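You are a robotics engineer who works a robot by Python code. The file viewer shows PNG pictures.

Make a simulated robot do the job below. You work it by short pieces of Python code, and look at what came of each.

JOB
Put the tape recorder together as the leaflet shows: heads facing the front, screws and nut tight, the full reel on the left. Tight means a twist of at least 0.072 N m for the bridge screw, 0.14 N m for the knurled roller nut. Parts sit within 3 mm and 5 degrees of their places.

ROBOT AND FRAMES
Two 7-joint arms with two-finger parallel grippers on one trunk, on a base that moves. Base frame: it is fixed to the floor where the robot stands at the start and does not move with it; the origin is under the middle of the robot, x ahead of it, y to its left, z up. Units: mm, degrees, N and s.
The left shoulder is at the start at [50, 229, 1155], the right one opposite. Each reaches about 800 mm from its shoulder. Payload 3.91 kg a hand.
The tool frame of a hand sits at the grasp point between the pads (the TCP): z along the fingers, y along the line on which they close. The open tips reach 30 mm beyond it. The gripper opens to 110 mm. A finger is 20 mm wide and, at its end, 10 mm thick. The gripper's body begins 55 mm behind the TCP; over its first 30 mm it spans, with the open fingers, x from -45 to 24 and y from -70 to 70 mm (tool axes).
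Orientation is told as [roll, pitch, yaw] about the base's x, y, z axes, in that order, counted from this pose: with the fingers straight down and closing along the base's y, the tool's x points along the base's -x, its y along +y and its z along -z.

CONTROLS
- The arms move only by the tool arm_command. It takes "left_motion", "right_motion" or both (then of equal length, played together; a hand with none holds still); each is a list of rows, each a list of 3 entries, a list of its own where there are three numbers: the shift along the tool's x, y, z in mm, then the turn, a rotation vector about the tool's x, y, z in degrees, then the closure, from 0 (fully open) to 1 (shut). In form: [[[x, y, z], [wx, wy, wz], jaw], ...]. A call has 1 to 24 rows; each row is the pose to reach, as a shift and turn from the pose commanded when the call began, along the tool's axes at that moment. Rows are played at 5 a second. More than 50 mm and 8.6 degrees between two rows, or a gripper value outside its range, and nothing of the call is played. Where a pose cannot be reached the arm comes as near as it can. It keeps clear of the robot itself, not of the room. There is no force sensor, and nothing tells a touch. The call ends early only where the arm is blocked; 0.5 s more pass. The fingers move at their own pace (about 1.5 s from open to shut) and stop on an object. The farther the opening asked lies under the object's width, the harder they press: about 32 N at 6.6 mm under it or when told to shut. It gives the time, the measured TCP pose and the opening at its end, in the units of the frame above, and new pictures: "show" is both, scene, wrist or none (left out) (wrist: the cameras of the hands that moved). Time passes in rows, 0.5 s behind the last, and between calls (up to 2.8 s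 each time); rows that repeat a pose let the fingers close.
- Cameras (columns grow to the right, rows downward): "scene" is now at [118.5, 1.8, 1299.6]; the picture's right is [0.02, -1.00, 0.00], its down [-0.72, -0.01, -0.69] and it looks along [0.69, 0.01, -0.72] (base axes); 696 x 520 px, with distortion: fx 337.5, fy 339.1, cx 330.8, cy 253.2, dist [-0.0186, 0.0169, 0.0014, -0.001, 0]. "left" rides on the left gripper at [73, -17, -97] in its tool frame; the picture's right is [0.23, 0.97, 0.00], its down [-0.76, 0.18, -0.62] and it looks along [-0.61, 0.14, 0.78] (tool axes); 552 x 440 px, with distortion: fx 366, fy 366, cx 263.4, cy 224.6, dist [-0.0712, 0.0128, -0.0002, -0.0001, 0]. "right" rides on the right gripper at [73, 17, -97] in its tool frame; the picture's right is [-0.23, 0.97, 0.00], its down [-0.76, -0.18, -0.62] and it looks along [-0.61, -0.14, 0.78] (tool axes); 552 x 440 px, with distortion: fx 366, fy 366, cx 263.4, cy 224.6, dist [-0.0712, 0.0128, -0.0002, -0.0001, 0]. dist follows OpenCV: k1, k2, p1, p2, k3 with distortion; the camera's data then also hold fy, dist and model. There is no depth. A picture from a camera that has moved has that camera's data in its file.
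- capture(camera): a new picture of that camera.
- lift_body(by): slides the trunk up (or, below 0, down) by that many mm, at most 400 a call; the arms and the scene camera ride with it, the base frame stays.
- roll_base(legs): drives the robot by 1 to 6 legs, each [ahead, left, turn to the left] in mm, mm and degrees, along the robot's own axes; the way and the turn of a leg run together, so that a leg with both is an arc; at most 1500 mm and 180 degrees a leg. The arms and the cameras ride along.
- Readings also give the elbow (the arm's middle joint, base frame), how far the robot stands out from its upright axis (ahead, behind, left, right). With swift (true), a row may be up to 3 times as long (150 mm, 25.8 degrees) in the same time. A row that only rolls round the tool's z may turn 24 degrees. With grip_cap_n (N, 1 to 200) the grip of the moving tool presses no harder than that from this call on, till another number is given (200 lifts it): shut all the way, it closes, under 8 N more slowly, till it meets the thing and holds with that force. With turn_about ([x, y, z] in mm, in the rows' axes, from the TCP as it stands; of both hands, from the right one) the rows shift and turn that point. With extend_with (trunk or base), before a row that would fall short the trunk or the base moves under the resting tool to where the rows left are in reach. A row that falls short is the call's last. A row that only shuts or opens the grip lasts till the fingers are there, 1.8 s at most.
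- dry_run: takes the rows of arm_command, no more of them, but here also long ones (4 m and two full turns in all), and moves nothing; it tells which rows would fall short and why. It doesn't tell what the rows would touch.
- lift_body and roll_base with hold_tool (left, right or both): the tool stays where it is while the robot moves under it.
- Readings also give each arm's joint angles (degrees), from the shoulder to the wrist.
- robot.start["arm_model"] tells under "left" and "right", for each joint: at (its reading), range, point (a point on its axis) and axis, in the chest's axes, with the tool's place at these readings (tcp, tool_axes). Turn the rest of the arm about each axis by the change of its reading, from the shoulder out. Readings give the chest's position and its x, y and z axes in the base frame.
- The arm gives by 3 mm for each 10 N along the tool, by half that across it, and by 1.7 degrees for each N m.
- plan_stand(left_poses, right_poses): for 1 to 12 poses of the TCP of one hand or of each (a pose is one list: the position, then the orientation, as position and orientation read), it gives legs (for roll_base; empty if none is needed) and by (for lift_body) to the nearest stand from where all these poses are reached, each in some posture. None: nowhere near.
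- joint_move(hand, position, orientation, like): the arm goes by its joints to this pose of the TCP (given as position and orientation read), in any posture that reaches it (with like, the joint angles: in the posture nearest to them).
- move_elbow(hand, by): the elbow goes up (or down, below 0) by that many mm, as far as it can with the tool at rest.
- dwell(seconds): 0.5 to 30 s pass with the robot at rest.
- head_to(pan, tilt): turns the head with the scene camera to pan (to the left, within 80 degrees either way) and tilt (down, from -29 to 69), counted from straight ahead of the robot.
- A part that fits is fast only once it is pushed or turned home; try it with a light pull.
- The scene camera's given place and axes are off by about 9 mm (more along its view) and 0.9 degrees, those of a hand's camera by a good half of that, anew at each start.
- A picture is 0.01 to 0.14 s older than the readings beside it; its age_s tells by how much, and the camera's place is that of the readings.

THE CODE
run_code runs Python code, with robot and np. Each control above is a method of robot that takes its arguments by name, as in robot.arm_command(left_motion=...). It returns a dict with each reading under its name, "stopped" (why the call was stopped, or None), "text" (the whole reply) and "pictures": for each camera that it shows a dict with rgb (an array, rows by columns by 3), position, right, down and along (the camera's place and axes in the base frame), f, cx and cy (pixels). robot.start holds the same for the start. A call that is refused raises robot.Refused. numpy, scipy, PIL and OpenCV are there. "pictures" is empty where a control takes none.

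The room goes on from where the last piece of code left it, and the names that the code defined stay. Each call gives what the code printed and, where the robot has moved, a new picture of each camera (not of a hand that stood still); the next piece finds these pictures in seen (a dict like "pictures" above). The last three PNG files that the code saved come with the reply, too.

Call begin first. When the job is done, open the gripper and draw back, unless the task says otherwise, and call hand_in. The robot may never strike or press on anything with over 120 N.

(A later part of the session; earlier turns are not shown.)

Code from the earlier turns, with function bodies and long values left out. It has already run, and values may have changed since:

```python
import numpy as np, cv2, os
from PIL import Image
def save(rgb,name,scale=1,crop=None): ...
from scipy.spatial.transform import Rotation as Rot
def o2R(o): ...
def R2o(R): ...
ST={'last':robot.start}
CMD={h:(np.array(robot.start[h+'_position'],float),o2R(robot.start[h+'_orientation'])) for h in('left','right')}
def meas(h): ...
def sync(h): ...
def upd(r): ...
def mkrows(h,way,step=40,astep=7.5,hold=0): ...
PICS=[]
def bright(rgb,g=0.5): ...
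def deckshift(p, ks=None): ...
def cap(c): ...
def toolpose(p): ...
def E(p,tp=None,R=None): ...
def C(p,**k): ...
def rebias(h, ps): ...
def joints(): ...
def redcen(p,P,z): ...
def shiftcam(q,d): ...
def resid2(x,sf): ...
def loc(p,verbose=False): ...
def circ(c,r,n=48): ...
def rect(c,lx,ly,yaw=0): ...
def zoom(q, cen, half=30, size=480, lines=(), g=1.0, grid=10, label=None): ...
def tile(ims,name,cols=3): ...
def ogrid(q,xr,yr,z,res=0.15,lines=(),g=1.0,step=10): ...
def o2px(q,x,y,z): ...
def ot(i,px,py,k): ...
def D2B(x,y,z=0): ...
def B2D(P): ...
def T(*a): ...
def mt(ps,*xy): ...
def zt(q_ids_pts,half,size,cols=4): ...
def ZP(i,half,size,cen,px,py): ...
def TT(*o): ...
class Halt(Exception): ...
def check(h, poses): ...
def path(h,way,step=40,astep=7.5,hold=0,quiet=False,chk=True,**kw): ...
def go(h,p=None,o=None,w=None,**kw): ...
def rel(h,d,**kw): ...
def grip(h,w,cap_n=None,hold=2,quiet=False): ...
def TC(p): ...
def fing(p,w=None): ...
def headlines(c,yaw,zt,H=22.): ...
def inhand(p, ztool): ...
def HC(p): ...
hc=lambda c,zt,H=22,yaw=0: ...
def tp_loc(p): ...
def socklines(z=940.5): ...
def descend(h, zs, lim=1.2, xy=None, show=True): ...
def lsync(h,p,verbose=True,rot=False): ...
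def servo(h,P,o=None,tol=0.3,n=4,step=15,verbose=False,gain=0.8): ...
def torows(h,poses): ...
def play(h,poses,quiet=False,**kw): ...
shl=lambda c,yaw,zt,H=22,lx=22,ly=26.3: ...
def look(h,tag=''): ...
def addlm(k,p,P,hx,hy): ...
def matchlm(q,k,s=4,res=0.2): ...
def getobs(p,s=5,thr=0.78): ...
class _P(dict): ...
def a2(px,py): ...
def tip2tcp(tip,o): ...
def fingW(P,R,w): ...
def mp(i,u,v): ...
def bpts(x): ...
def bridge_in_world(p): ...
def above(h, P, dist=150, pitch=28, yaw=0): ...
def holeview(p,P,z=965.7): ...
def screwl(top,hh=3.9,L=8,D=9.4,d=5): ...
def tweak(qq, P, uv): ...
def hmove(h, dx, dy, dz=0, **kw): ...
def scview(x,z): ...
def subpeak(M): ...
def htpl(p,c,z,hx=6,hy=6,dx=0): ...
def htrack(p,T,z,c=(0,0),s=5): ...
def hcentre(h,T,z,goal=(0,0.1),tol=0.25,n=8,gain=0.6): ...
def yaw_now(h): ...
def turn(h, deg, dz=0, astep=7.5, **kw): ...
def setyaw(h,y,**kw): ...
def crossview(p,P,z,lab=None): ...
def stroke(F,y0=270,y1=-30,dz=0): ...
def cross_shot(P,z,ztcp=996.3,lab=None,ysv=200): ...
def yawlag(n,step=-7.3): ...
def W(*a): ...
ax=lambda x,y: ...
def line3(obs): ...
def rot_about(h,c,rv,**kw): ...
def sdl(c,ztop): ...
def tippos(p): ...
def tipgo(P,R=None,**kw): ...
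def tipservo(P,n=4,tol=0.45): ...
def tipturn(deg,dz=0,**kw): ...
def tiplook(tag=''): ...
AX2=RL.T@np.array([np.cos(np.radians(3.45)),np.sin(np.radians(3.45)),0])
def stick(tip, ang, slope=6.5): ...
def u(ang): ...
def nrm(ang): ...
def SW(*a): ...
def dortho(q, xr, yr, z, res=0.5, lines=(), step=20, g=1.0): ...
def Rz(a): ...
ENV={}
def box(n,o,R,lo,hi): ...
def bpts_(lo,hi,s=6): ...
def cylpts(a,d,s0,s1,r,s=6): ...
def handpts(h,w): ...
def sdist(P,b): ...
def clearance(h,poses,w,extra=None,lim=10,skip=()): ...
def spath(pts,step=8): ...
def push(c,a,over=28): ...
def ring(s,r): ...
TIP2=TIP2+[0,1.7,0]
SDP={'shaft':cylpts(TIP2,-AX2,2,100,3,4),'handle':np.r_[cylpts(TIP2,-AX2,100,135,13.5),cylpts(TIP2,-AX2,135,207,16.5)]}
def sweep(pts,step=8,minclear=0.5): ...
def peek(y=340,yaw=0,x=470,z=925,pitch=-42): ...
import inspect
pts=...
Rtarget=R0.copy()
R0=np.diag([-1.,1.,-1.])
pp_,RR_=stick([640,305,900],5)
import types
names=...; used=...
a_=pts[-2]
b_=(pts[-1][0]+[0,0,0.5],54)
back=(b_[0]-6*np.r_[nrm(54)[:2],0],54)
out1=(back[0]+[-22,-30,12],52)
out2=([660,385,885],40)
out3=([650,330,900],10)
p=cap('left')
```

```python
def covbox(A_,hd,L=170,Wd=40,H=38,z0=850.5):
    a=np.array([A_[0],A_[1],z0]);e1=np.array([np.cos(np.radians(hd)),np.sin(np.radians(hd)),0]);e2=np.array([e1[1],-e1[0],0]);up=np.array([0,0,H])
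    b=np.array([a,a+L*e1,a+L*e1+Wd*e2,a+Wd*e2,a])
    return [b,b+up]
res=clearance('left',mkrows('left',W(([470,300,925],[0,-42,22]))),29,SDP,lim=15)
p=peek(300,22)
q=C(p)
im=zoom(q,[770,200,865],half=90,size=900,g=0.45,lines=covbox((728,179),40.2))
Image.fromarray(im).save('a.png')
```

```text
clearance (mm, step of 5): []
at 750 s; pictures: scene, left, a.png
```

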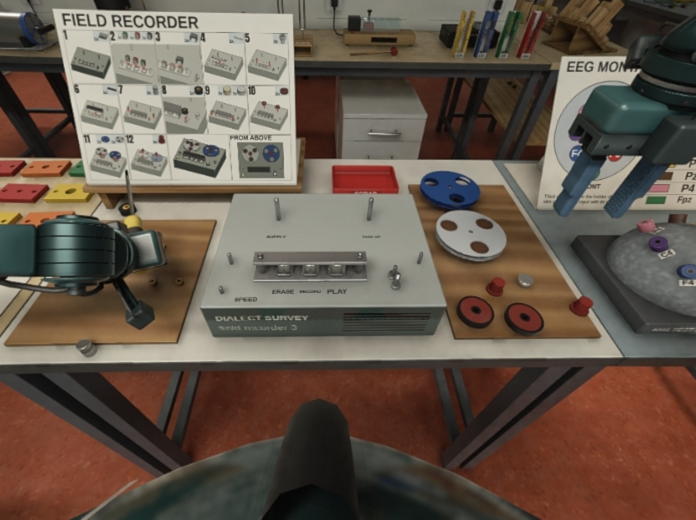

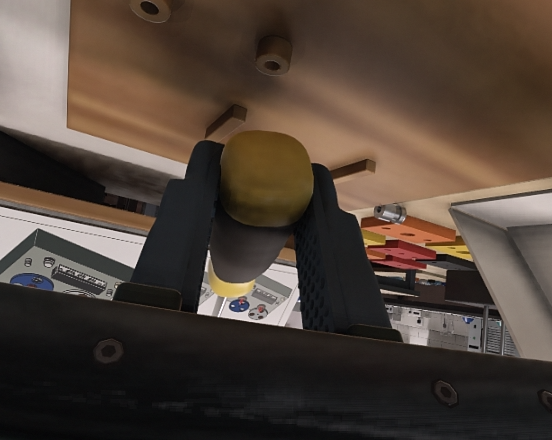

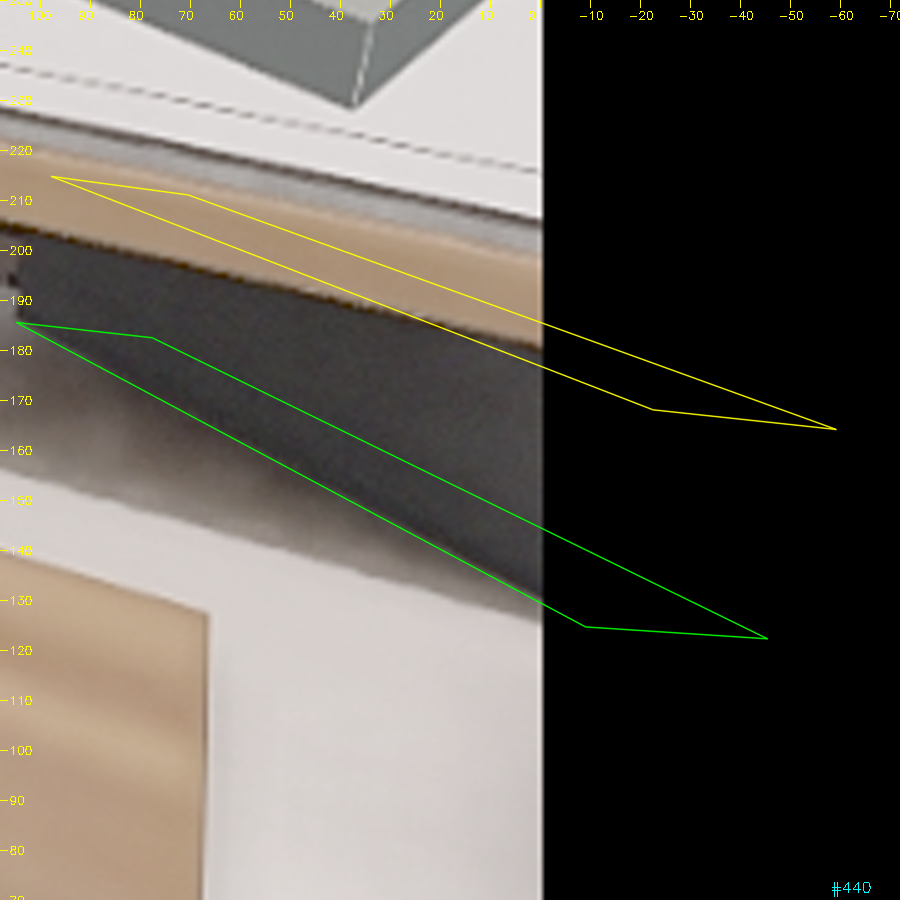

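```python
q=C(PICS[436])
im=zoom(q,[745,165,865],half=45,size=720,g=0.4,lines=covbox((728,179),40.2))
p=peek(300,0);q=C(p)
im2=zoom(q,[745,165,865],half=45,size=720,g=0.4,lines=covbox((728,179),40.2))
Image.fromarray(np.hstack([im,im2])).save('a.png')
for hd in (-35,-33,-31,-29):
  for over in (18,25,32):
    tip=np.array([753,149,0])-9*np.r_[nrm(hd)[:2],0]+over*np.r_[u(hd)[:2],0];tip[2]=860
    pz=stick(tip,hd);print(hd,over,np.round(tip),np.round(pz[0]),end=' ');clearance('left',[(*pz,0)],29,SDP,lim=10)
```

```text
-35 18 [763. 131. 860.] [610. 237. 906.] clearance (mm, step of 1): [(('shaft', 'table'), (6.9, 0)), (('handle', 'shelf'), (9.9, 0))]
-35 25 [768. 127. 860.] [616. 233. 906.] clearance (mm, step of 1): [(('shaft', 'table'), (6.9, 0)), (('handle', 'shelf'), (8.6, 0))]
-35 32 [774. 123. 860.] [621. 229. 906.] clearance (mm, step of 1): [(('shaft', 'table'), (6.9, 0)), (('handle', 'shelf'), (7.4, 0))]
-33 18 [763. 132. 860.] [607. 232. 906.] clearance (mm, step of 1): [(('shaft', 'table'), (6.9, 0))]
-33 25 [769. 128. 860.] [613. 228. 906.] clearance (mm, step of 1): [(('shaft', 'table'), (6.9, 0)), (('handle', 'shelf'), (8.9, 0))]
-33 32 [775. 124. 860.] [619. 224. 906.] clearance (mm, step of 1): [(('shaft', 'table'), (6.9, 0)), (('handle', 'shelf'), (7.9, 0)), (('finger', 'deck'), (9.7, 0))]
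-31 18 [764. 132. 860.] [604. 227. 906.] clearance (mm, step of 1): [(('handle', 'deck'), (6.4, 0)), (('shaft', 'table'), (6.9, 0))]
-31 25 [770. 128. 860.] [610. 223. 906.] clearance (mm, step of 1): [(('handle', 'deck'), (6.7, 0)), (('shaft', 'table'), (6.9, 0)), (('finger', 'deck'), (8.4, 0)), (('handle', 'shelf'), (9.0, 0))]
-31 32 [776. 125. 860.] [616. 220. 906.] clearance (mm, step of 1): [(('finger', 'deck'), (4.6, 0)), (('handle', 'deck'), (6.7, 0)), (('shaft', 'table'), (6.9, 0)), (('handle', 'shelf'), (8.0, 0))]
-29 18 [764. 132. 860.] [601. 222. 906.] clearance (mm, step of 1): [(('handle', 'deck'), (2.8, 0)), (('finger', 'deck'), (6.6, 0)), (('shaft', 'table'), (6.9, 0))]
-29 25 [771. 129. 860.] [608. 218. 906.] clearance (mm, step of 1): [(('finger', 'deck'), (3.0, 0)), (('handle', 'deck'), (3.2, 0)), (('shaft', 'table'), (6.9, 0)), (('handle', 'shelf'), (9.2, 0))]
-29 32 [777. 126. 860.] [614. 215. 906.] clearance (mm, step of 1): [(('finger', 'deck'), (-0.5, 0)), (('handle', 'deck'), (2.5, 0)), (('shaft', 'table'), (6.9, 0)), (('handle', 'shelf'), (8.0, 0))]
at 751 s; pictures: scene, left, a.png
```

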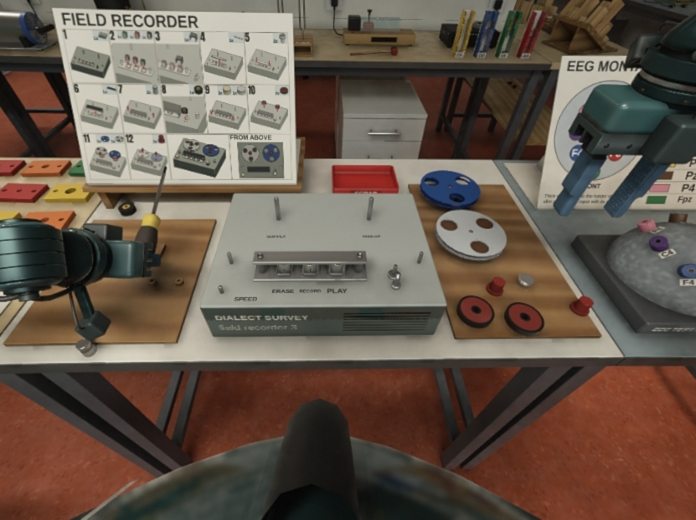

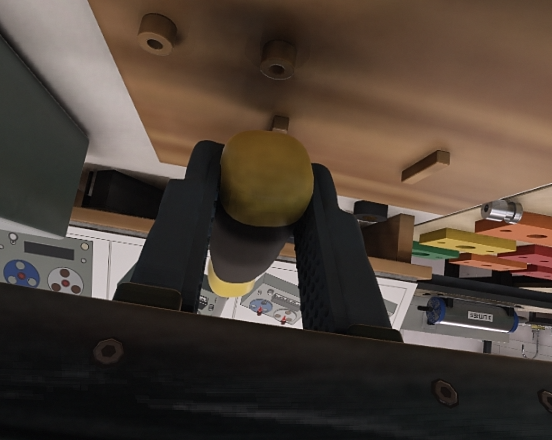

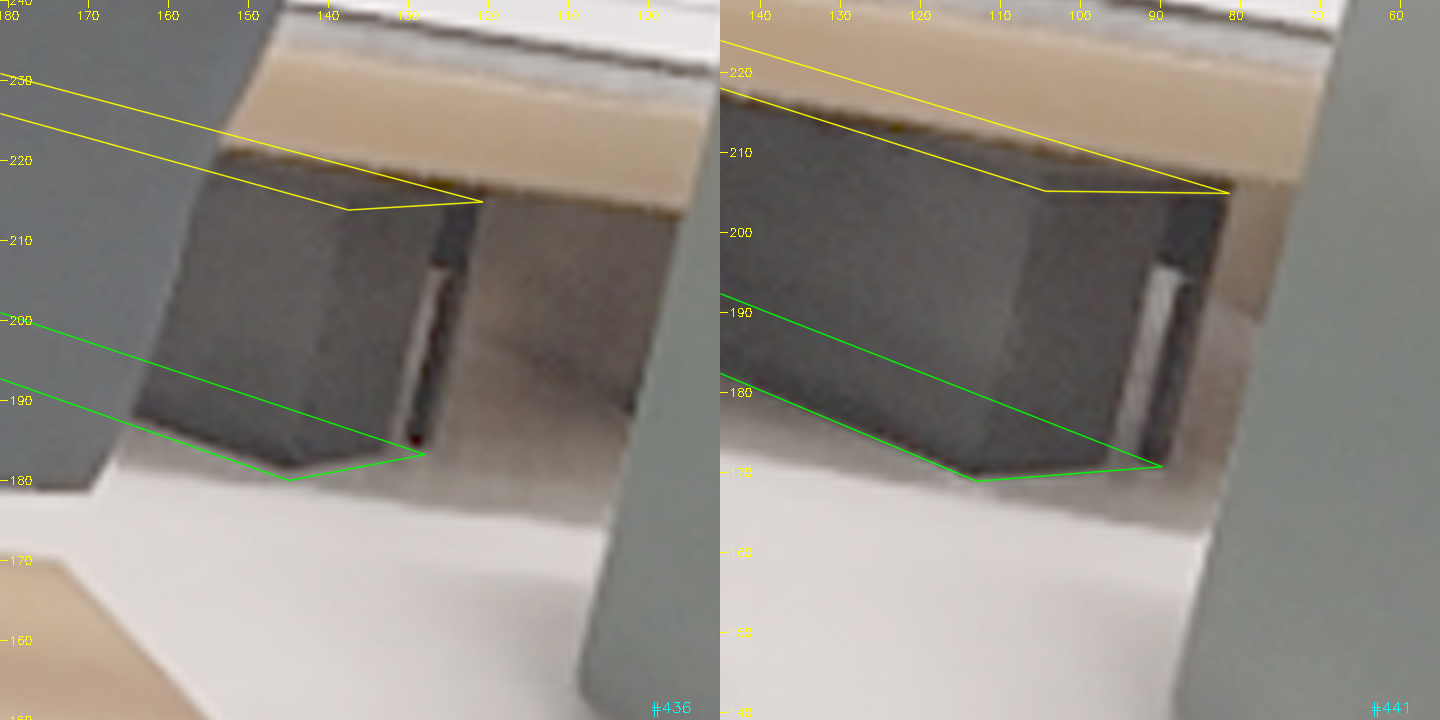

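```python
def pc(c,a,over,off=0,z=857.5):
    t=np.array([c[0],c[1],z])-(3+off)*np.r_[nrm(a)[:2],0]+over*np.r_[u(a)[:2],0];return (t,a)
D0=(754,149)
st=([650,250,905],-20)
pa,Ra=stick(*st)
res=clearance('left',mkrows('left',[(pa,Ra,None)]),29,SDP,lim=15)
pts=[st,pc(D0,-34,-100,7,895),pc(D0,-34,-100,7,868),pc(D0,-34,-50,7,862),pc(D0,-33,30,7),pc(D0,-33,30,0),pc((744,162),-26,22),pc((735,177),-19,13),
     pc((735,177),-19,13,5),pc((735,177),-17,38,5),pc((735,177),-17,38,0),pc((727,192),-10,27),pc((720,207),-3,15)]
poses=spath(pts);res2=clearance('left',poses,29,SDP,lim=8)
for t,a in pts: print(np.round(t,0),a,np.round(stick(t,a)[0],0))
print(check('left',poses)[0])
```

```text
clearance (mm, step of 5): []
clearance (mm, step of 53): [(('finger', 'deck'), (-3.1, 43)), (('handle', 'deck'), (0.1, 43)), (('shaft', 'table'), (4.4, 52))]
[650 250 905] -20 [475. 313. 951.]
[666. 197. 895.] -34 [511. 300. 941.]
[666. 197. 868.] -34 [511. 300. 914.]
[707. 169. 862.] -34 [552. 272. 908.]
[774. 124. 858.] -33 [617. 225. 903.]
[778. 130. 858.] -33 [621. 231. 903.]
[762. 150. 858.] -26 [595. 230. 903.]
[746. 170. 858.] -19 [570. 230. 903.]
[745. 165. 858.] -19 [569. 225. 903.]
[769. 158. 858.] -17 [591. 212. 903.]
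[770. 163. 858.] -17 [593. 216. 903.]
[753. 184. 858.] -10 [570. 216. 903.]
[735. 203. 858.] -3 [549. 212. 903.]
False
at 751 s; pictures: scene
```

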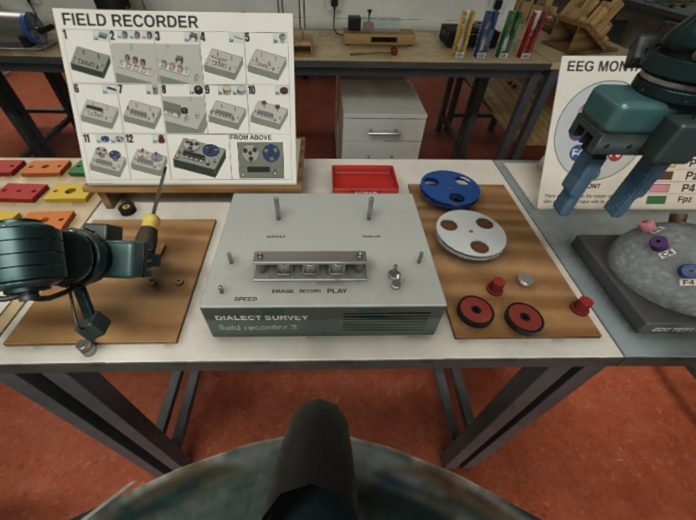

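```python
pts=[st,pc(D0,-34,-100,7,895),pc(D0,-34,-100,7,868),pc(D0,-34,-50,7,862),pc(D0,-33,30,7),pc(D0,-33,30,0),pc((744,162),-26,22),pc((735,177),-19,13),
     pc((735,177),-20,13,5),pc((735,177),-22,38,5),pc((735,177),-21,38,0),pc((727,192),-13.5,27),pc((720,207),-7,15)]
poses=spath(pts);res2=clearance('left',poses,29,SDP,lim=8)
print(check('left',mkrows('left',[(pa,Ra,None)])+poses))
```

```text
clearance (mm, step of 53): [(('shaft', 'table'), (4.4, 52)), (('finger', 'deck'), (7.9, 43))]
(False, 'left hand would fall short: row 5, 6, 7, 8, 9, 10, 11, 12, 13 (row 5: joint 7 at its end (1 is at the shoulder); short by 10.0 mm and 3.0 degrees; another posture of the arm reaches the last pose; with extend_with the robot looks for a place from which the rows are in reach)')
at 751 s; pictures: scene
```

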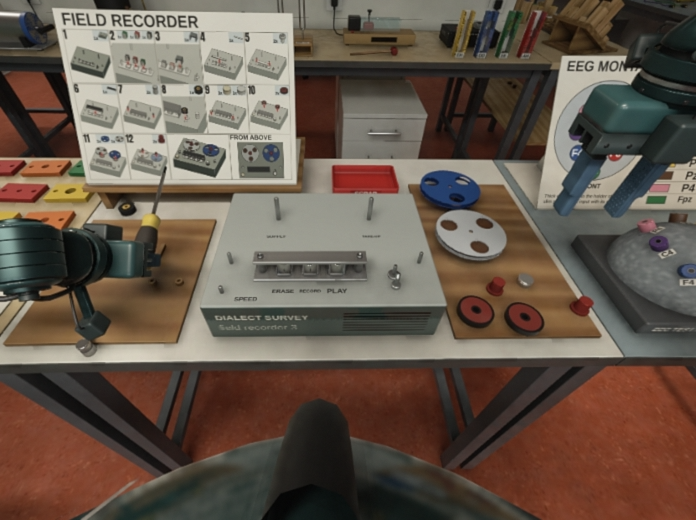

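```python
go('left',pa,Ra,hold=1,quiet=True);joints()
print(check('left',poses))
r=upd(robot.move_elbow(hand='left',by=-70));joints();print(meas('left')[0],CMD['left'][0])
print(check('left',poses))
```

```text
left [109.5, 62.3, -120.9, 105.2, -89.0, 64.0, -158.8] elbow [204.6, 495.5, 1213.9]
right [83.7, 58.3, -59.7, 105.0, -86.9, 114.5, 46.8] elbow [229.3, -482.8, 1163.3]
chest [0.5, 1.1, 1171.0]
(False, 'left hand would fall short: row 4, 5, 6, 7, 8, 9, 10, 11, 12, 13 (row 4: joint 7 at its end (1 is at the shoulder); short by 14.0 mm and 3.0 degrees; another posture of the arm reaches the last pose; with extend_with the robot looks for a place from which the rows are in reach)')
left [93.3, 65.5, -94.4, 105.5, -93.1, 77.5, -159.7] elbow [197.1, 502.3, 1144.8]
right [93.8, 58.1, -67.0, 102.3, -82.0, 114.8, 46.7] elbow [230.9, -482.3, 1162.1]
chest [-0.3, -0.1, 1139.4]
[475.5 313.  951.4] [475.15 312.65 950.62]
(False, 'left hand would fall short: row 4, 5, 6, 7, 8, 9, 10, 11, 12, 13 (row 4: joint 7 at its end (1 is at the shoulder); short by 15.0 mm and 4.0 degrees; another posture of the arm reaches the last pose; with extend_with the robot looks for a place from which the rows are in reach)')
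at 754 s; pictures: scene, left
```

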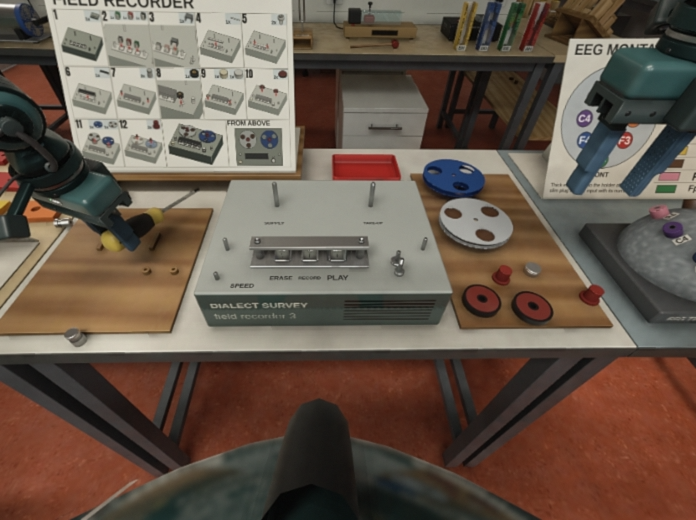

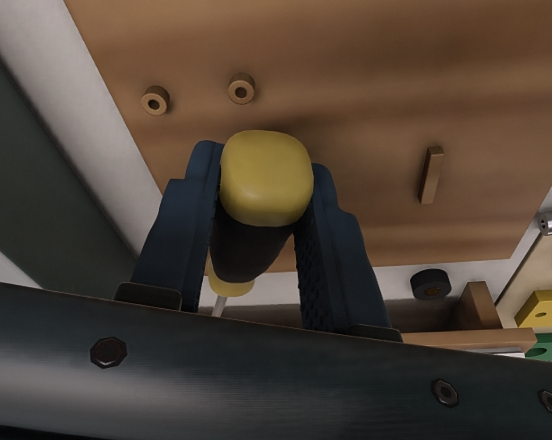

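```python
AM=robot.start['arm_model']
print({k:(v if k!='joints' else '') for k,v in AM['left'].items()} if isinstance(AM['left'],dict) else AM['left'])
if isinstance(AM['left'],dict) and 'joints' in AM['left']:
    for j in AM['left']['joints']: print(j)
print([k for k in ST['last'].keys()])
```

```text
{'at': [114.03, 37.69, -74.13, 99.98, -63.59, 115.16, -108.86], 'range': [[-66.0, 170.0], [-23.0, 147.0], [-147.0, 147.0], [2.0, 144.0], [-164.0, 164.0], [-115.0, 115.0], [-172.0, 172.0]], 'point': [[50.0, 164.6, 0.0], [50.0, 229.0, 0.0], [117.2, 285.9, 30.0], [282.6, 403.3, 109.7], [326.5, 330.6, 158.6], [386.5, 156.1, 245.5], [386.5, 156.0, 190.5]], 'axis': [[0.0, -1.0, 0.0], [-0.4072, 0.0, 0.9133], [-0.7227, -0.6114, -0.3222], [0.5444, -0.2164, -0.8104], [-0.2942, 0.8555, -0.426], [0.9457, 0.325, -0.0003], [0.0, 0.001, 1.0]], 'slides': [False, False, False, False, False, False, False], 'tcp': [386.5, 155.9, 55.5], 'tool_axes': [[-1.0, -0.0019, 0.0], [-0.0019, 1.0, -0.001], [0.0, -0.001, -1.0]]}
['stopped', 'text', 'clock', 'left_position', 'left_orientation', 'left_opening', 'left_joint angles', 'left_elbow', 'right_position', 'right_orientation', 'right_opening', 'right_joint angles', 'right_elbow', 'trunk travel left (down, up)', 'robot x, y, heading', 'stands out', 'chest position', 'chest axes', 'head pan, tilt', 'pictures']
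at 754 s; pictures: none, as the robot has not moved
```

```python
from scipy.optimize import least_squares
def FK(h,q,chest):
    m=AM[h];Rm=np.eye(3);t=np.zeros(3);elb=None
    for i in range(7):
        a=np.array(m['axis'][i]);a=a/np.linalg.norm(a);pt=np.array(m['point'][i])
        if i==3: elb=Rm@pt+t+chest
        Ri=Rot.from_rotvec(a*np.radians(q[i]-m['at'][i])).as_matrix()
        t=t+Rm@(pt-Ri@pt);Rm=Rm@Ri
    return Rm@np.array(m['tcp'])+t+chest,Rm@np.array(m['tool_axes']).T,elb
def IK(h,P,R,q0,chest,ez=None):
    def f(q):
        p_,R_,e_=FK(h,q,chest);r=[*(p_-P),*(Rot.from_matrix(R_@R.T).as_rotvec()*300)]
        r+= [(e_[2]-ez)*0.05] if ez is not None else list((q-np.array(q0))*0.002)
        return r
    s=least_squares(f,np.array(q0,float));return s.x,np.linalg.norm(s.fun[:6]),FK(h,s.x,chest)[2]
qn=ST['last']['left_joint angles'];ch=np.array(ST['last']['chest position'])
pp_,RR_,e_=FK('left',qn,ch);print(pp_,R2o(RR_),e_)
def stickr(tip,ang,roll=0,slope=9.5):
    P,R=stick(tip,ang,slope);d=R@AX2;d=d/np.linalg.norm(d);R=Rot.from_rotvec(d*np.radians(roll)).as_matrix()@R
    return np.array(tip,float)-R@TIP2,R
tipd,hd=pc(D0,-33,30,7)
for cz in (1100,1171,1250):
  for roll in (-30,-15,0,15,30):
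    P,R=stickr(tipd,hd,roll);o=[]
    for ez in (cz-120,cz-40,cz+40,cz+100):
        q_,e,el=IK('left',P,R,qn,np.array([0,0,cz]),ez);o.append('%4.0f/%4.0f/%3.0f(%.0f)'%(q_[6],q_[4],q_[5],e))
    print(cz,roll,o)
for roll in (-30,-20,-10,10,20,30):
    P,R=stickr(tipd,hd,roll);print(roll,R2o(R),end='');clearance('left',[(P,R,0)],29,SDP,lim=12)
```

```text
[474.69 312.83 951.5 ] [  0.08 -11.51 -20.14] [ 196.27  502.74 1146.3 ]
1100 -30 ['-205/-148/111(0)', '-197/ -77/ 92(0)', '-212/  -6/ 78(0)', '-223/  30/ 80(0)']
1100 -15 ['-200/-142/109(0)', '-189/ -88/ 87(0)', '-195/ -51/ 70(0)', '-214/  -3/ 61(0)']
1100 0 ['-192/-134/103(0)', '-183/-102/ 85(0)', '-183/ -75/ 68(0)', '-191/ -47/ 55(0)']
1100 15 ['-188/-140/100(0)', '-177/-115/ 85(0)', '-172/ -94/ 69(0)', '-174/ -75/ 54(0)']
1100 30 ['-185/-149/ 98(0)', '-171/-128/ 86(0)', '-163/-111/ 72(0)', '-159/ -97/ 58(0)']
1171 -30 ['-210/-150/102(0)', '-208/ -45/ 80(0)', '-224/  30/ 78(0)', '-224/  30/ 78(1)']
1171 -15 ['-196/-117/ 93(0)', '-194/ -74/ 73(0)', '-209/ -22/ 58(0)', '-227/  22/ 58(0)']
1171 0 ['-188/-122/ 88(0)', '-183/ -93/ 71(0)', '-187/ -61/ 53(0)', '-222/  10/ 40(0)']
1171 15 ['-182/-133/ 86(0)', '-173/-111/ 71(0)', '-170/ -88/ 54(0)', '-178/ -56/ 36(0)']
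1171 30 ['-177/-145/ 86(0)', '-164/-126/ 74(0)', '-155/-109/ 58(0)', '-152/ -88/ 39(0)']
1250 -30 ['-217/ -88/ 83(9)', '-218/ -53/ 81(9)', '-218/ -44/ 80(9)', '-223/  26/ 78(9)']
1250 -15 ['-201/-102/ 77(0)', '-207/ -41/ 59(0)', '-228/  23/ 56(0)', '-228/  23/ 55(1)']
1250 0 ['-189/-113/ 72(0)', '-187/ -78/ 54(0)', '-223/  11/ 36(0)', '-223/  11/ 36(0)']
1250 15 ['-178/-127/ 71(0)', '-170/-103/ 55(0)', '-174/ -62/ 31(0)', '-200/ -17/ 22(0)']
1250 30 ['-169/-142/ 73(0)', '-156/-122/ 59(0)', '-145/ -95/ 36(0)', '-150/ -69/ 20(0)']
-30 [-29.95  -8.77 -22.63]clearance (mm, step of 1): [(('body', 'leaflet'), (-2.2, 0)), (('finger', 'matL'), (4.5, 0)), (('shaft', 'table'), (4.5, 0)), (('handle', 'table'), (10.0, 0)), (('handle', 'deck'), (10.1, 0)), (('body', 'shelf'), (10.5, 0)), (('handle', 'shelf'), (10.5, 0)), (('finger', 'table'), (11.6, 0)), (('finger', 'deck'), (11.9, 0))]
-20 [-20.06 -10.27 -25.9 ]clearance (mm, step of 1): [(('shaft', 'table'), (4.5, 0)), (('finger', 'matL'), (7.0, 0)), (('body', 'leaflet'), (7.9, 0)), (('handle', 'table'), (10.0, 0)), (('handle', 'deck'), (10.1, 0)), (('handle', 'shelf'), (10.6, 0)), (('finger', 'deck'), (12.0, 0))]
-10 [-10.06 -11.19 -29.4 ]clearance (mm, step of 1): [(('shaft', 'table'), (4.4, 0)), (('handle', 'deck'), (10.1, 0)), (('handle', 'table'), (10.2, 0)), (('finger', 'matL'), (10.3, 0)), (('handle', 'shelf'), (10.4, 0))]
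10 [ 10.06 -11.19 -36.63]clearance (mm, step of 1): [(('shaft', 'table'), (4.4, 0)), (('finger', 'deck'), (5.0, 0)), (('body', 'deck'), (6.2, 0)), (('handle', 'table'), (10.2, 0)), (('handle', 'deck'), (10.2, 0)), (('handle', 'shelf'), (10.4, 0))]
20 [ 20.06 -10.26 -40.12]clearance (mm, step of 1): [(('body', 'deck'), (-6.8, 0)), (('finger', 'deck'), (-1.1, 0)), (('shaft', 'table'), (4.5, 0)), (('handle', 'table'), (10.0, 0)), (('handle', 'deck'), (10.0, 0)), (('handle', 'shelf'), (10.4, 0))]
30 [ 29.94  -8.75 -43.39]clearance (mm, step of 1): [(('body', 'deck'), (-19.9, 0)), (('finger', 'deck'), (-6.5, 0)), (('shaft', 'table'), (4.5, 0)), (('handle', 'table'), (10.0, 0)), (('handle', 'deck'), (10.2, 0)), (('handle', 'shelf'), (10.5, 0)), (('finger', 'table'), (10.7, 0))]
at 754 s; pictures: none, as the robot has not moved
```

```python
Pf=np.array([420,330,1080.]);Rf=o2R([0,-11.5,-10]);ch=np.array([0,0,1170.])
qa,e,el=IK('left',Pf,Rf,qn,ch,1170);print(np.round(qa),e,el)
qb=qa.copy();qb[4]+=180;qb[5]*=-1;qb[6]+=180
print(np.round(qb),FK('left',qb,ch)[0])
ps_=[]
for t in np.linspace(0,1,11):
    P,R,el=FK('left',qa+(qb-qa)*t,ch);ps_.append((P,R,0));print(round(t,1),np.round(P),'tip',np.round(P+R@TIP2),'cam',np.round(P+R@np.array([73,-17,-97])))
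clearance('left',ps_,29,SDP,lim=100)
```

```text
[  86.   72.  -67.  115.  -89.   99. -148.] 2.2088290992456065e-13 [ 163.37  518.25 1170.  ]
[ 86.  72. -67. 115.  91. -99.  32.] [ 419.98  330.09 1079.98]
0.0 [ 420.  330. 1080.] tip [ 603.  299. 1034.] cam [ 328.  329. 1160.]
0.1 [ 423.  246. 1104.] tip [ 610.  233. 1063.] cam [ 332.  267. 1183.]
0.2 [ 426.  184. 1162.] tip [ 602.  184. 1086.] cam [ 344.  226. 1242.]
0.3 [ 441.  158. 1235.] tip [ 582.  140. 1108.] cam [ 373.  226. 1311.]
0.4 [ 471.  171. 1297.] tip [ 560.   97. 1145.] cam [ 419.  265. 1355.]
0.5 [ 513.  212. 1326.] tip [ 552.   70. 1204.] cam [ 466.  322. 1351.]
0.6 [ 552.  262. 1310.] tip [ 574.   78. 1264.] cam [ 493.  369. 1300.]
0.7 [ 569.  304. 1256.] tip [ 623.  123. 1289.] cam [ 484.  387. 1229.]
0.8 [ 553.  326. 1182.] tip [ 668.  189. 1248.] cam [ 442.  378. 1171.]
0.9 [ 500.  332. 1116.] tip [ 670.  251. 1148.] cam [ 383.  353. 1148.]
1.0 [ 420.  330. 1080.] tip [ 603.  299. 1034.] cam [ 328.  329. 1160.]
clearance (mm, step of 11): []
at 754 s; pictures: none, as the robot has not moved
```

```python
go('left',[440,325,1000],[0,-11.5,-15],quiet=True)
go('left',Pf,Rf,hold=1,quiet=True);joints()
qa=np.array(ST['last']['left_joint angles']);qb=qa.copy();qb[4]+=180;qb[5]*=-1;qb[6]+=180;print(qb)
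r=upd(robot.joint_move(hand='left',position=[float(v) for v in Pf],orientation=[0,-11.5,-10],like=[float(v) for v in qb]))
print(r['stopped']);joints();sync('left');print(CMD['left'][0],R2o(CMD['left'][1]),ST['last']['left_opening'])
print(check('left',mkrows('left',[(pa,Ra,None)])+poses))
```

```text
left [106.0, 71.4, -83.8, 112.4, -83.2, 98.0, -148.3] elbow [164.6, 517.1, 1173.9]
right [93.7, 58.1, -66.9, 102.4, -82.1, 114.7, 46.7] elbow [228.2, -484.5, 1161.3]
chest [-0.3, -0.1, 1139.4]
[106.   71.4 -83.8 112.4  96.8 -98.   31.7]
Traceback (most recent call last):
  File "code129", line 4, in <module>
    r=upd(robot.joint_move(hand='left',position=[float(v) for v in Pf],orientation=[0,-11.5,-10],like=[float(v) for v in qb]))
          ~~~~~~~~~~~~~~~~^^^^^^^^^^^^^^^^^^^^^^^^^^^^^^^^^^^^^^^^^^^^^^^^^^^^^^^^^^^^^^^^^^^^^^^^^^^^^^^^^^^^^^^^^^^^^^^^^^^
Refused: it found no way there; nothing moved
at 756 s; pictures: scene, left
```

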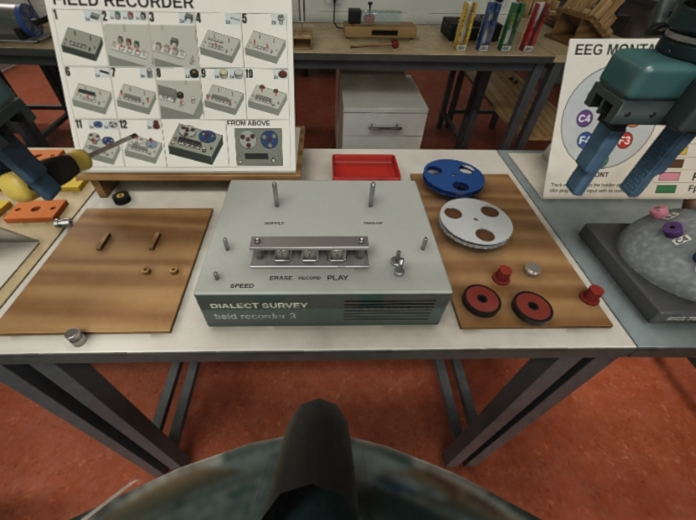

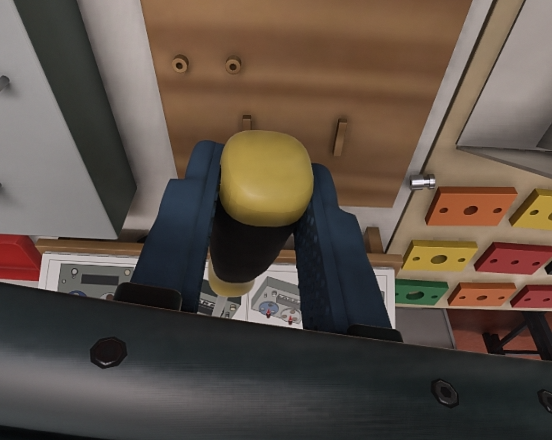

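```python
ch=np.array(ST['last']['chest position'])
qs_=[qa+(qb-qa)*t for t in (0.0,0.3,0.68,1.0)]
for k in range(3):
    ps_=[];dev=0
    P0_=FK('left',qs_[k],ch)[0];P1_=FK('left',qs_[k+1],ch)[0];d_=(P1_-P0_)/np.linalg.norm(P1_-P0_)
    for t in np.linspace(0,1,8):
        P,R,el=FK('left',qs_[k]+(qs_[k+1]-qs_[k])*t,ch);ps_.append((P,R,0));dev=max(dev,np.linalg.norm(np.cross(P-P0_,d_)))
    print(np.round(qs_[k+1]),np.round(P),np.round(R2o(R)),'tip',np.round(P+R@TIP2),'dev',round(dev),end=' ');clearance('left',ps_,29,SDP,lim=100)
def jm(h,q):
    P,R,_=FK(h,q,np.array(ST['last']['chest position']))
    r=upd(robot.joint_move(hand=h,position=[float(v) for v in P],orientation=[float(v) for v in R2o(R)],like=[float(v) for v in q]))
    sync(h);print('jm',r['stopped'],ST['last'][h+'_joint angles'],np.round(CMD[h][0]),np.round(R2o(CMD[h][1])),'open',ST['last'][h+'_opening'])
    if r['stopped']: raise Halt(r['stopped'])
for q_ in qs_[1:]: jm('left',q_)
print(check('left',mkrows('left',[(pa,Ra,None)])+poses))
```

```text
[106.  71. -84. 112. -29.  39. -94.] [ 442.  158. 1236.] [-77.  40.  27.] tip [ 584.  141. 1109.] dev 42 clearance (mm, step of 8): []
[106.  71. -84. 112.  39. -35. -26.] [ 568.  296. 1270.] [  90.   -5. -102.] tip [ 612.  110. 1287.] dev 74 clearance (mm, step of 8): []
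[106.  71. -84. 112.  97. -98.  32.] [ 420.  329. 1083.] [  0. -12. -10.] tip [ 603.  298. 1037.] dev 48 clearance (mm, step of 8): []
jm None [99.4, 71.2, -76.7, 112.7, -32.5, 39.8, -92.0] [ 442.  157. 1236.] [-77.  40.  27.] open 28.5
Traceback (most recent call last):
  File "code130", line 14, in <module>
    for q_ in qs_[1:]: jm('left',q_)
                       ~~^^^^^^^^^^^
  File "code130", line 11, in jm
    r=upd(robot.joint_move(hand=h,position=[float(v) for v in P],orientation=[float(v) for v in R2o(R)],like=[float(v) for v in q]))
          ~~~~~~~~~~~~~~~~^^^^^^^^^^^^^^^^^^^^^^^^^^^^^^^^^^^^^^^^^^^^^^^^^^^^^^^^^^^^^^^^^^^^^^^^^^^^^^^^^^^^^^^^^^^^^^^^^^^^^^^^^
Refused: it found no way there; nothing moved
at 758 s; pictures: scene, left
```

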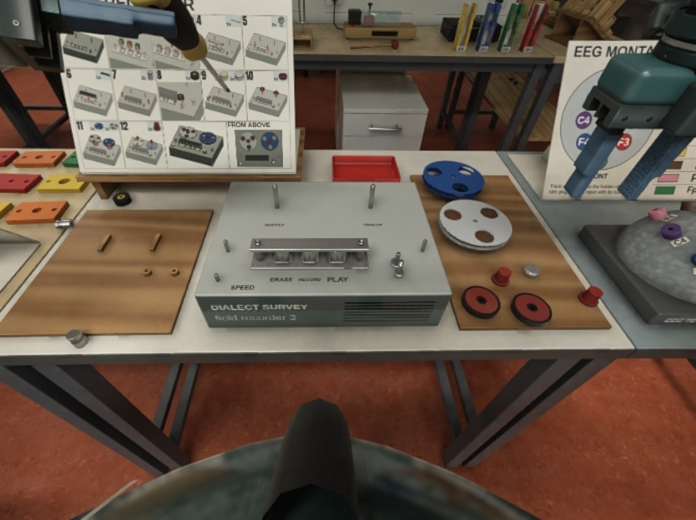

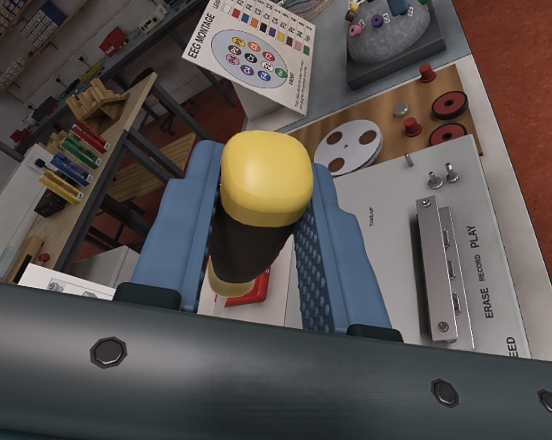

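```python
def jtry(h,q,w=29,extra=None):
    q0=np.array(ST['last'][h+'_joint angles']);ch=np.array(ST['last']['chest position']);q=np.array([a if b is None else b for a,b in zip(q0,q)],float)
    ps_=[(*FK(h,q0+(q-q0)*t,ch)[:2],0) for t in np.linspace(0,1,8)]
    print('to',q,np.round(ps_[-1][0]),np.round(R2o(ps_[-1][1])),end=' ');res=clearance(h,ps_,w,extra,lim=60)
    if res: raise Halt('near')
    try: jm(h,q);return True
    except robot.Refused as e: print('refused',e);return False
N=None
ok=jtry('left',[N,N,N,N,N,-18,N],29,SDP)
```

```text
to [ 99.4  71.2 -76.7 112.7 -32.5 -18.  -92. ] [ 526.  256. 1366.] [-133.   41.   29.] clearance (mm, step of 8): []
jm None [100.7, 70.7, -77.1, 112.1, -30.1, -17.9, -93.7] [ 527.  255. 1366.] [-133.   41.   29.] open 28.5
at 760 s; pictures: scene, left
```

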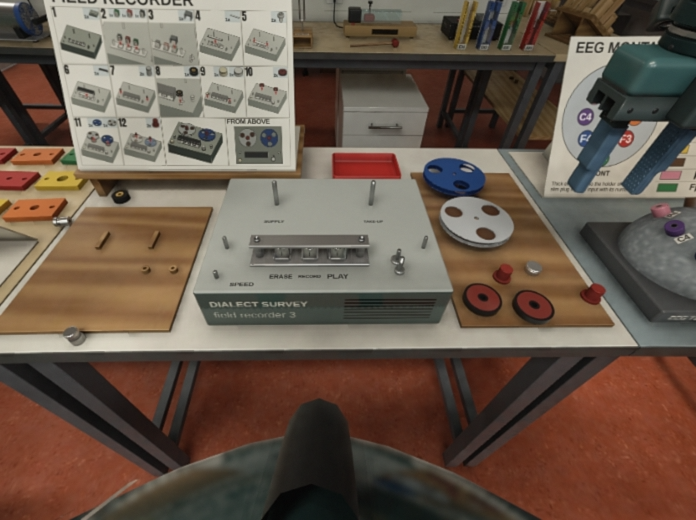

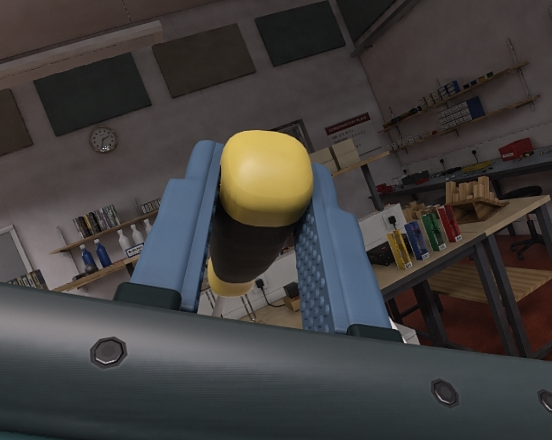

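```python
for q_ in ([N,N,N,N,30,-20,-60],[N,N,N,N,90,-25,0],[N,N,N,N,97,-60,25],[N,N,N,N,97,-90,30]):
    if not jtry('left',q_,29,SDP): break
print(check('left',mkrows('left',[(pa,Ra,None)])+poses))
```

```text
to [100.7  70.7 -77.1 112.1  30.  -20.  -60. ] [ 551.  257. 1310.] [ 106.   36. -105.] clearance (mm, step of 8): []
refused it found no way there; nothing moved
(False, 'left hand would fall short: row 8, 9, 10, 11, 12, 13, 14, 15 (row 8: joint 7 at its end (1 is at the shoulder); short by 8.0 mm and 3.0 degrees; another posture of the arm reaches the last pose; with extend_with the robot looks for a place from which the rows are in reach)')
at 760 s; pictures: scene
```

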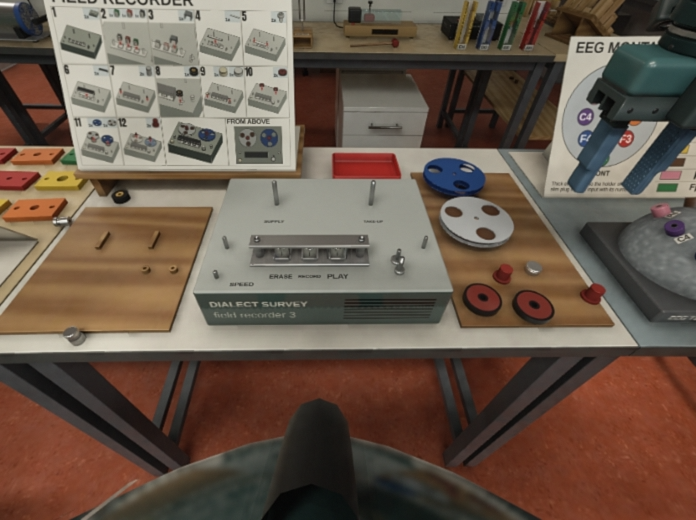

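```python
ok=jtry('left',[N,N,N,N,N,-35,-30],29,SDP)
ok=jtry('left',[N,N,N,N,5,N,N],29,SDP)
```

```text
to [100.7  70.7 -77.1 112.1 -30.1 -35.  -30. ] [ 525.  307. 1390.] [146.  39. -58.] clearance (mm, step of 8): []
jm None [103.1, 71.0, -79.7, 112.5, -29.6, -35.5, -29.6] [ 526.  306. 1389.] [146.  39. -58.] open 28.5
to [103.1  71.  -79.7 112.5   5.  -35.5 -29.6] [ 559.  313. 1334.] [112.  23. -87.] clearance (mm, step of 8): []
jm None [104.7, 71.0, -81.7, 112.8, 4.4, -36.1, -28.4] [ 558.  312. 1334.] [112.  23. -87.] open 28.5
at 763 s; pictures: scene, left
```

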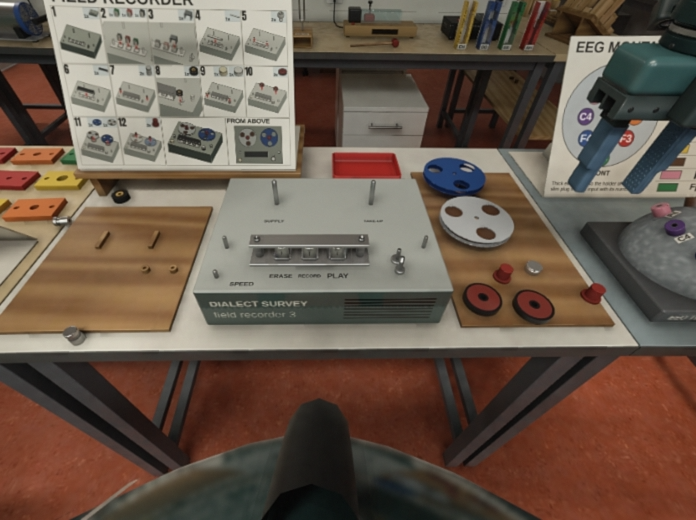

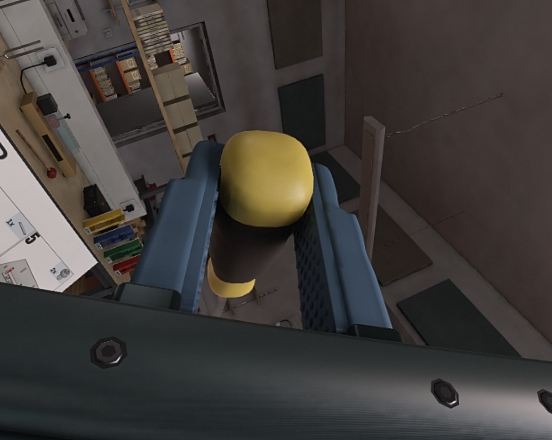

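```python
for q_ in ([N,N,N,N,N,N,20],[N,N,N,N,45,N,N],[N,N,N,N,85,N,N],[N,N,N,N,N,-65,N],[N,N,N,N,N,-90,N]):
    if not jtry('left',q_,29,SDP): break
print(check('left',mkrows('left',[(pa,Ra,None)])+poses))
```

```text
to [104.7  71.  -81.7 112.8   4.4 -36.1  20. ] [ 558.  312. 1333.] [ 112.  -22. -105.] clearance (mm, step of 8): []
jm None [101.8, 71.1, -79.2, 113.4, 3.6, -36.4, 19.8] [ 558.  312. 1334.] [ 112.  -22. -105.] open 28.5
to [101.8  71.1 -79.2 113.4  45.  -36.4  19.8] [ 564.  282. 1259.] [  85.  -56. -101.] clearance (mm, step of 8): []
jm None [103.5, 71.3, -81.2, 113.4, 45.1, -35.8, 20.2] [ 563.  282. 1260.] [  85.  -56. -101.] open 28.5
to [103.5  71.3 -81.2 113.4  85.  -35.8  20.2] [ 532.  230. 1215.] [ -8. -74. -25.] clearance (mm, step of 8): []
jm None [102.0, 71.3, -79.5, 113.5, 84.8, -36.1, 20.1] [ 531.  230. 1214.] [ -8. -74. -25.] open 28.5
to [102.   71.3 -79.5 113.5  84.8 -65.   20.1] [ 508.  279. 1137.] [  4. -47. -27.] clearance (mm, step of 8): []
jm None [101.6, 71.4, -79.2, 113.7, 84.6, -64.9, 20.1] [ 507.  280. 1137.] [  4. -47. -27.] open 28.5
to [101.6  71.4 -79.2 113.7  84.6 -90.   20.1] [ 461.  332. 1095.] [ 11. -23. -24.] clearance (mm, step of 8): []
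jm None [105.2, 71.1, -82.2, 113.5, 85.6, -90.0, 20.2] [ 460.  332. 1096.] [ 11. -23. -24.] open 28.5
(True, 'every row is in reach')
at 771 s; pictures: scene, left
```

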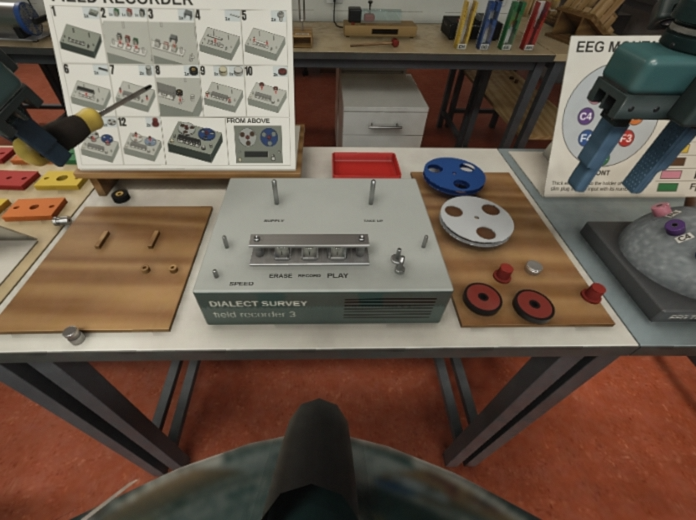

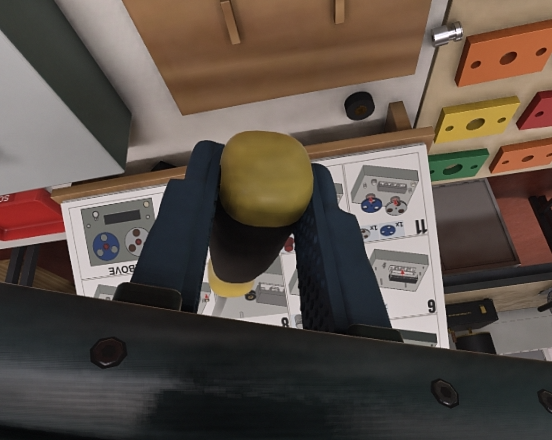

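```python
go('left',[440,325,1020],[0,-11.5,-20],quiet=True)
go('left',pa,Ra,hold=2,quiet=True);joints()
ps_=[cap('left')];go('left',pa+[0,0,-3],hold=1,quiet=True);ps_.append(cap('left'));go('left',pa,hold=1,quiet=True);ps_.append(cap('left'))
rebias('left',ps_)
go('left',pa,Ra,hold=1,quiet=True);p=cap('left');q=C(p)
def envlines(n):
    o,R,lo,hi=ENV[n];c=[[lo[0],lo[1]],[hi[0],lo[1]],[hi[0],hi[1]],[lo[0],hi[1]],[lo[0],lo[1]]]
    L=[]
    for a,b in zip(c[:-1],c[1:]): L+=[o+R@np.array([*(np.array(a)*(1-t)+np.array(b)*t),hi[2]]) for t in np.linspace(0,1,12)]
    L=np.array(L);return L
L=envlines('matL');L=L[L[:,0]>470]
im=zoom(q,(276,220),half=276,size=1100,g=0.6,lines=[L,circ([674,434,864],15.5),envlines('hold1'),envlines('railL')],grid=0)
Image.fromarray(im).save('a.png')
```

```text
left [89.6, 65.1, -89.6, 105.3, 86.0, -79.4, 20.8] elbow [195.4, 498.3, 1135.6]
right [94.1, 58.0, -67.1, 102.2, -81.9, 114.9, 46.7] elbow [228.5, -481.7, 1158.0]
chest [0.2, -0.4, 1138.2]
rebias [ 0.73 -1.8   0.47] [-0.16  0.18  0.2 ]
at 774 s; pictures: scene, left, a.png
```

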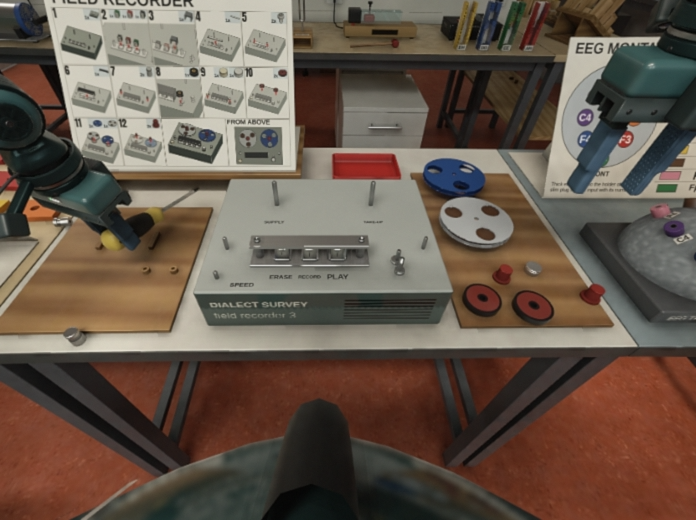

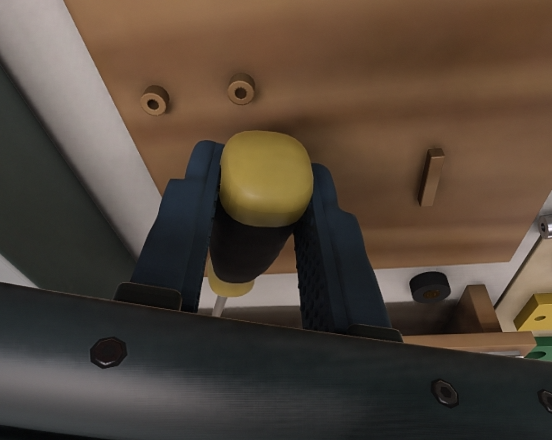

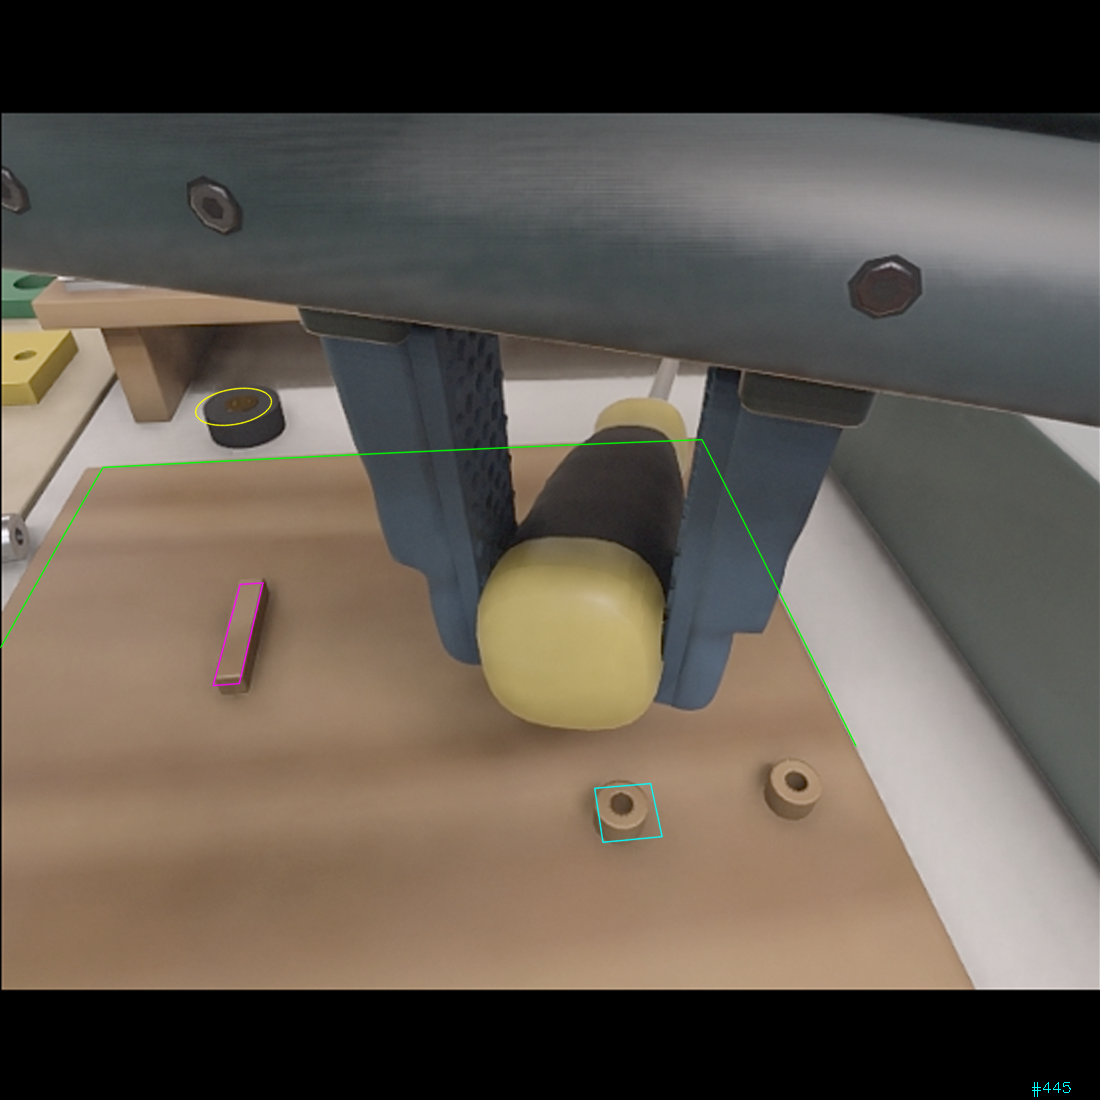

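```python
pts2=pts+[pc((720,207),-7,15,4),pc((720,207),-8,-25,4,862),pc((720,207),-10,-60,4,868),([650,240,905],-10)]
sweep(pts2)
res=clearance('left',mkrows('left',W(([470,300,925],[0,-42,8]))),29,SDP,lim=15)
p=peek(300,8);q=C(p)
im=zoom(q,[760,230,865],half=90,size=900,g=0.45,lines=covbox((712,243),8))
Image.fromarray(im).save('a.png')
```

```text
clearance (mm, step of 72): [(('finger', 'deck'), (4.3, 53)), (('shaft', 'table'), (4.4, 53))]
left pos [466.8 271.8 950.1] ori [  0.  -11.4 -10. ] open 28.5 err [-0.13  0.47 -0.52] t 790.5 stopped None
clearance (mm, step of 5): []
at 792 s; pictures: scene, left, a.png
```

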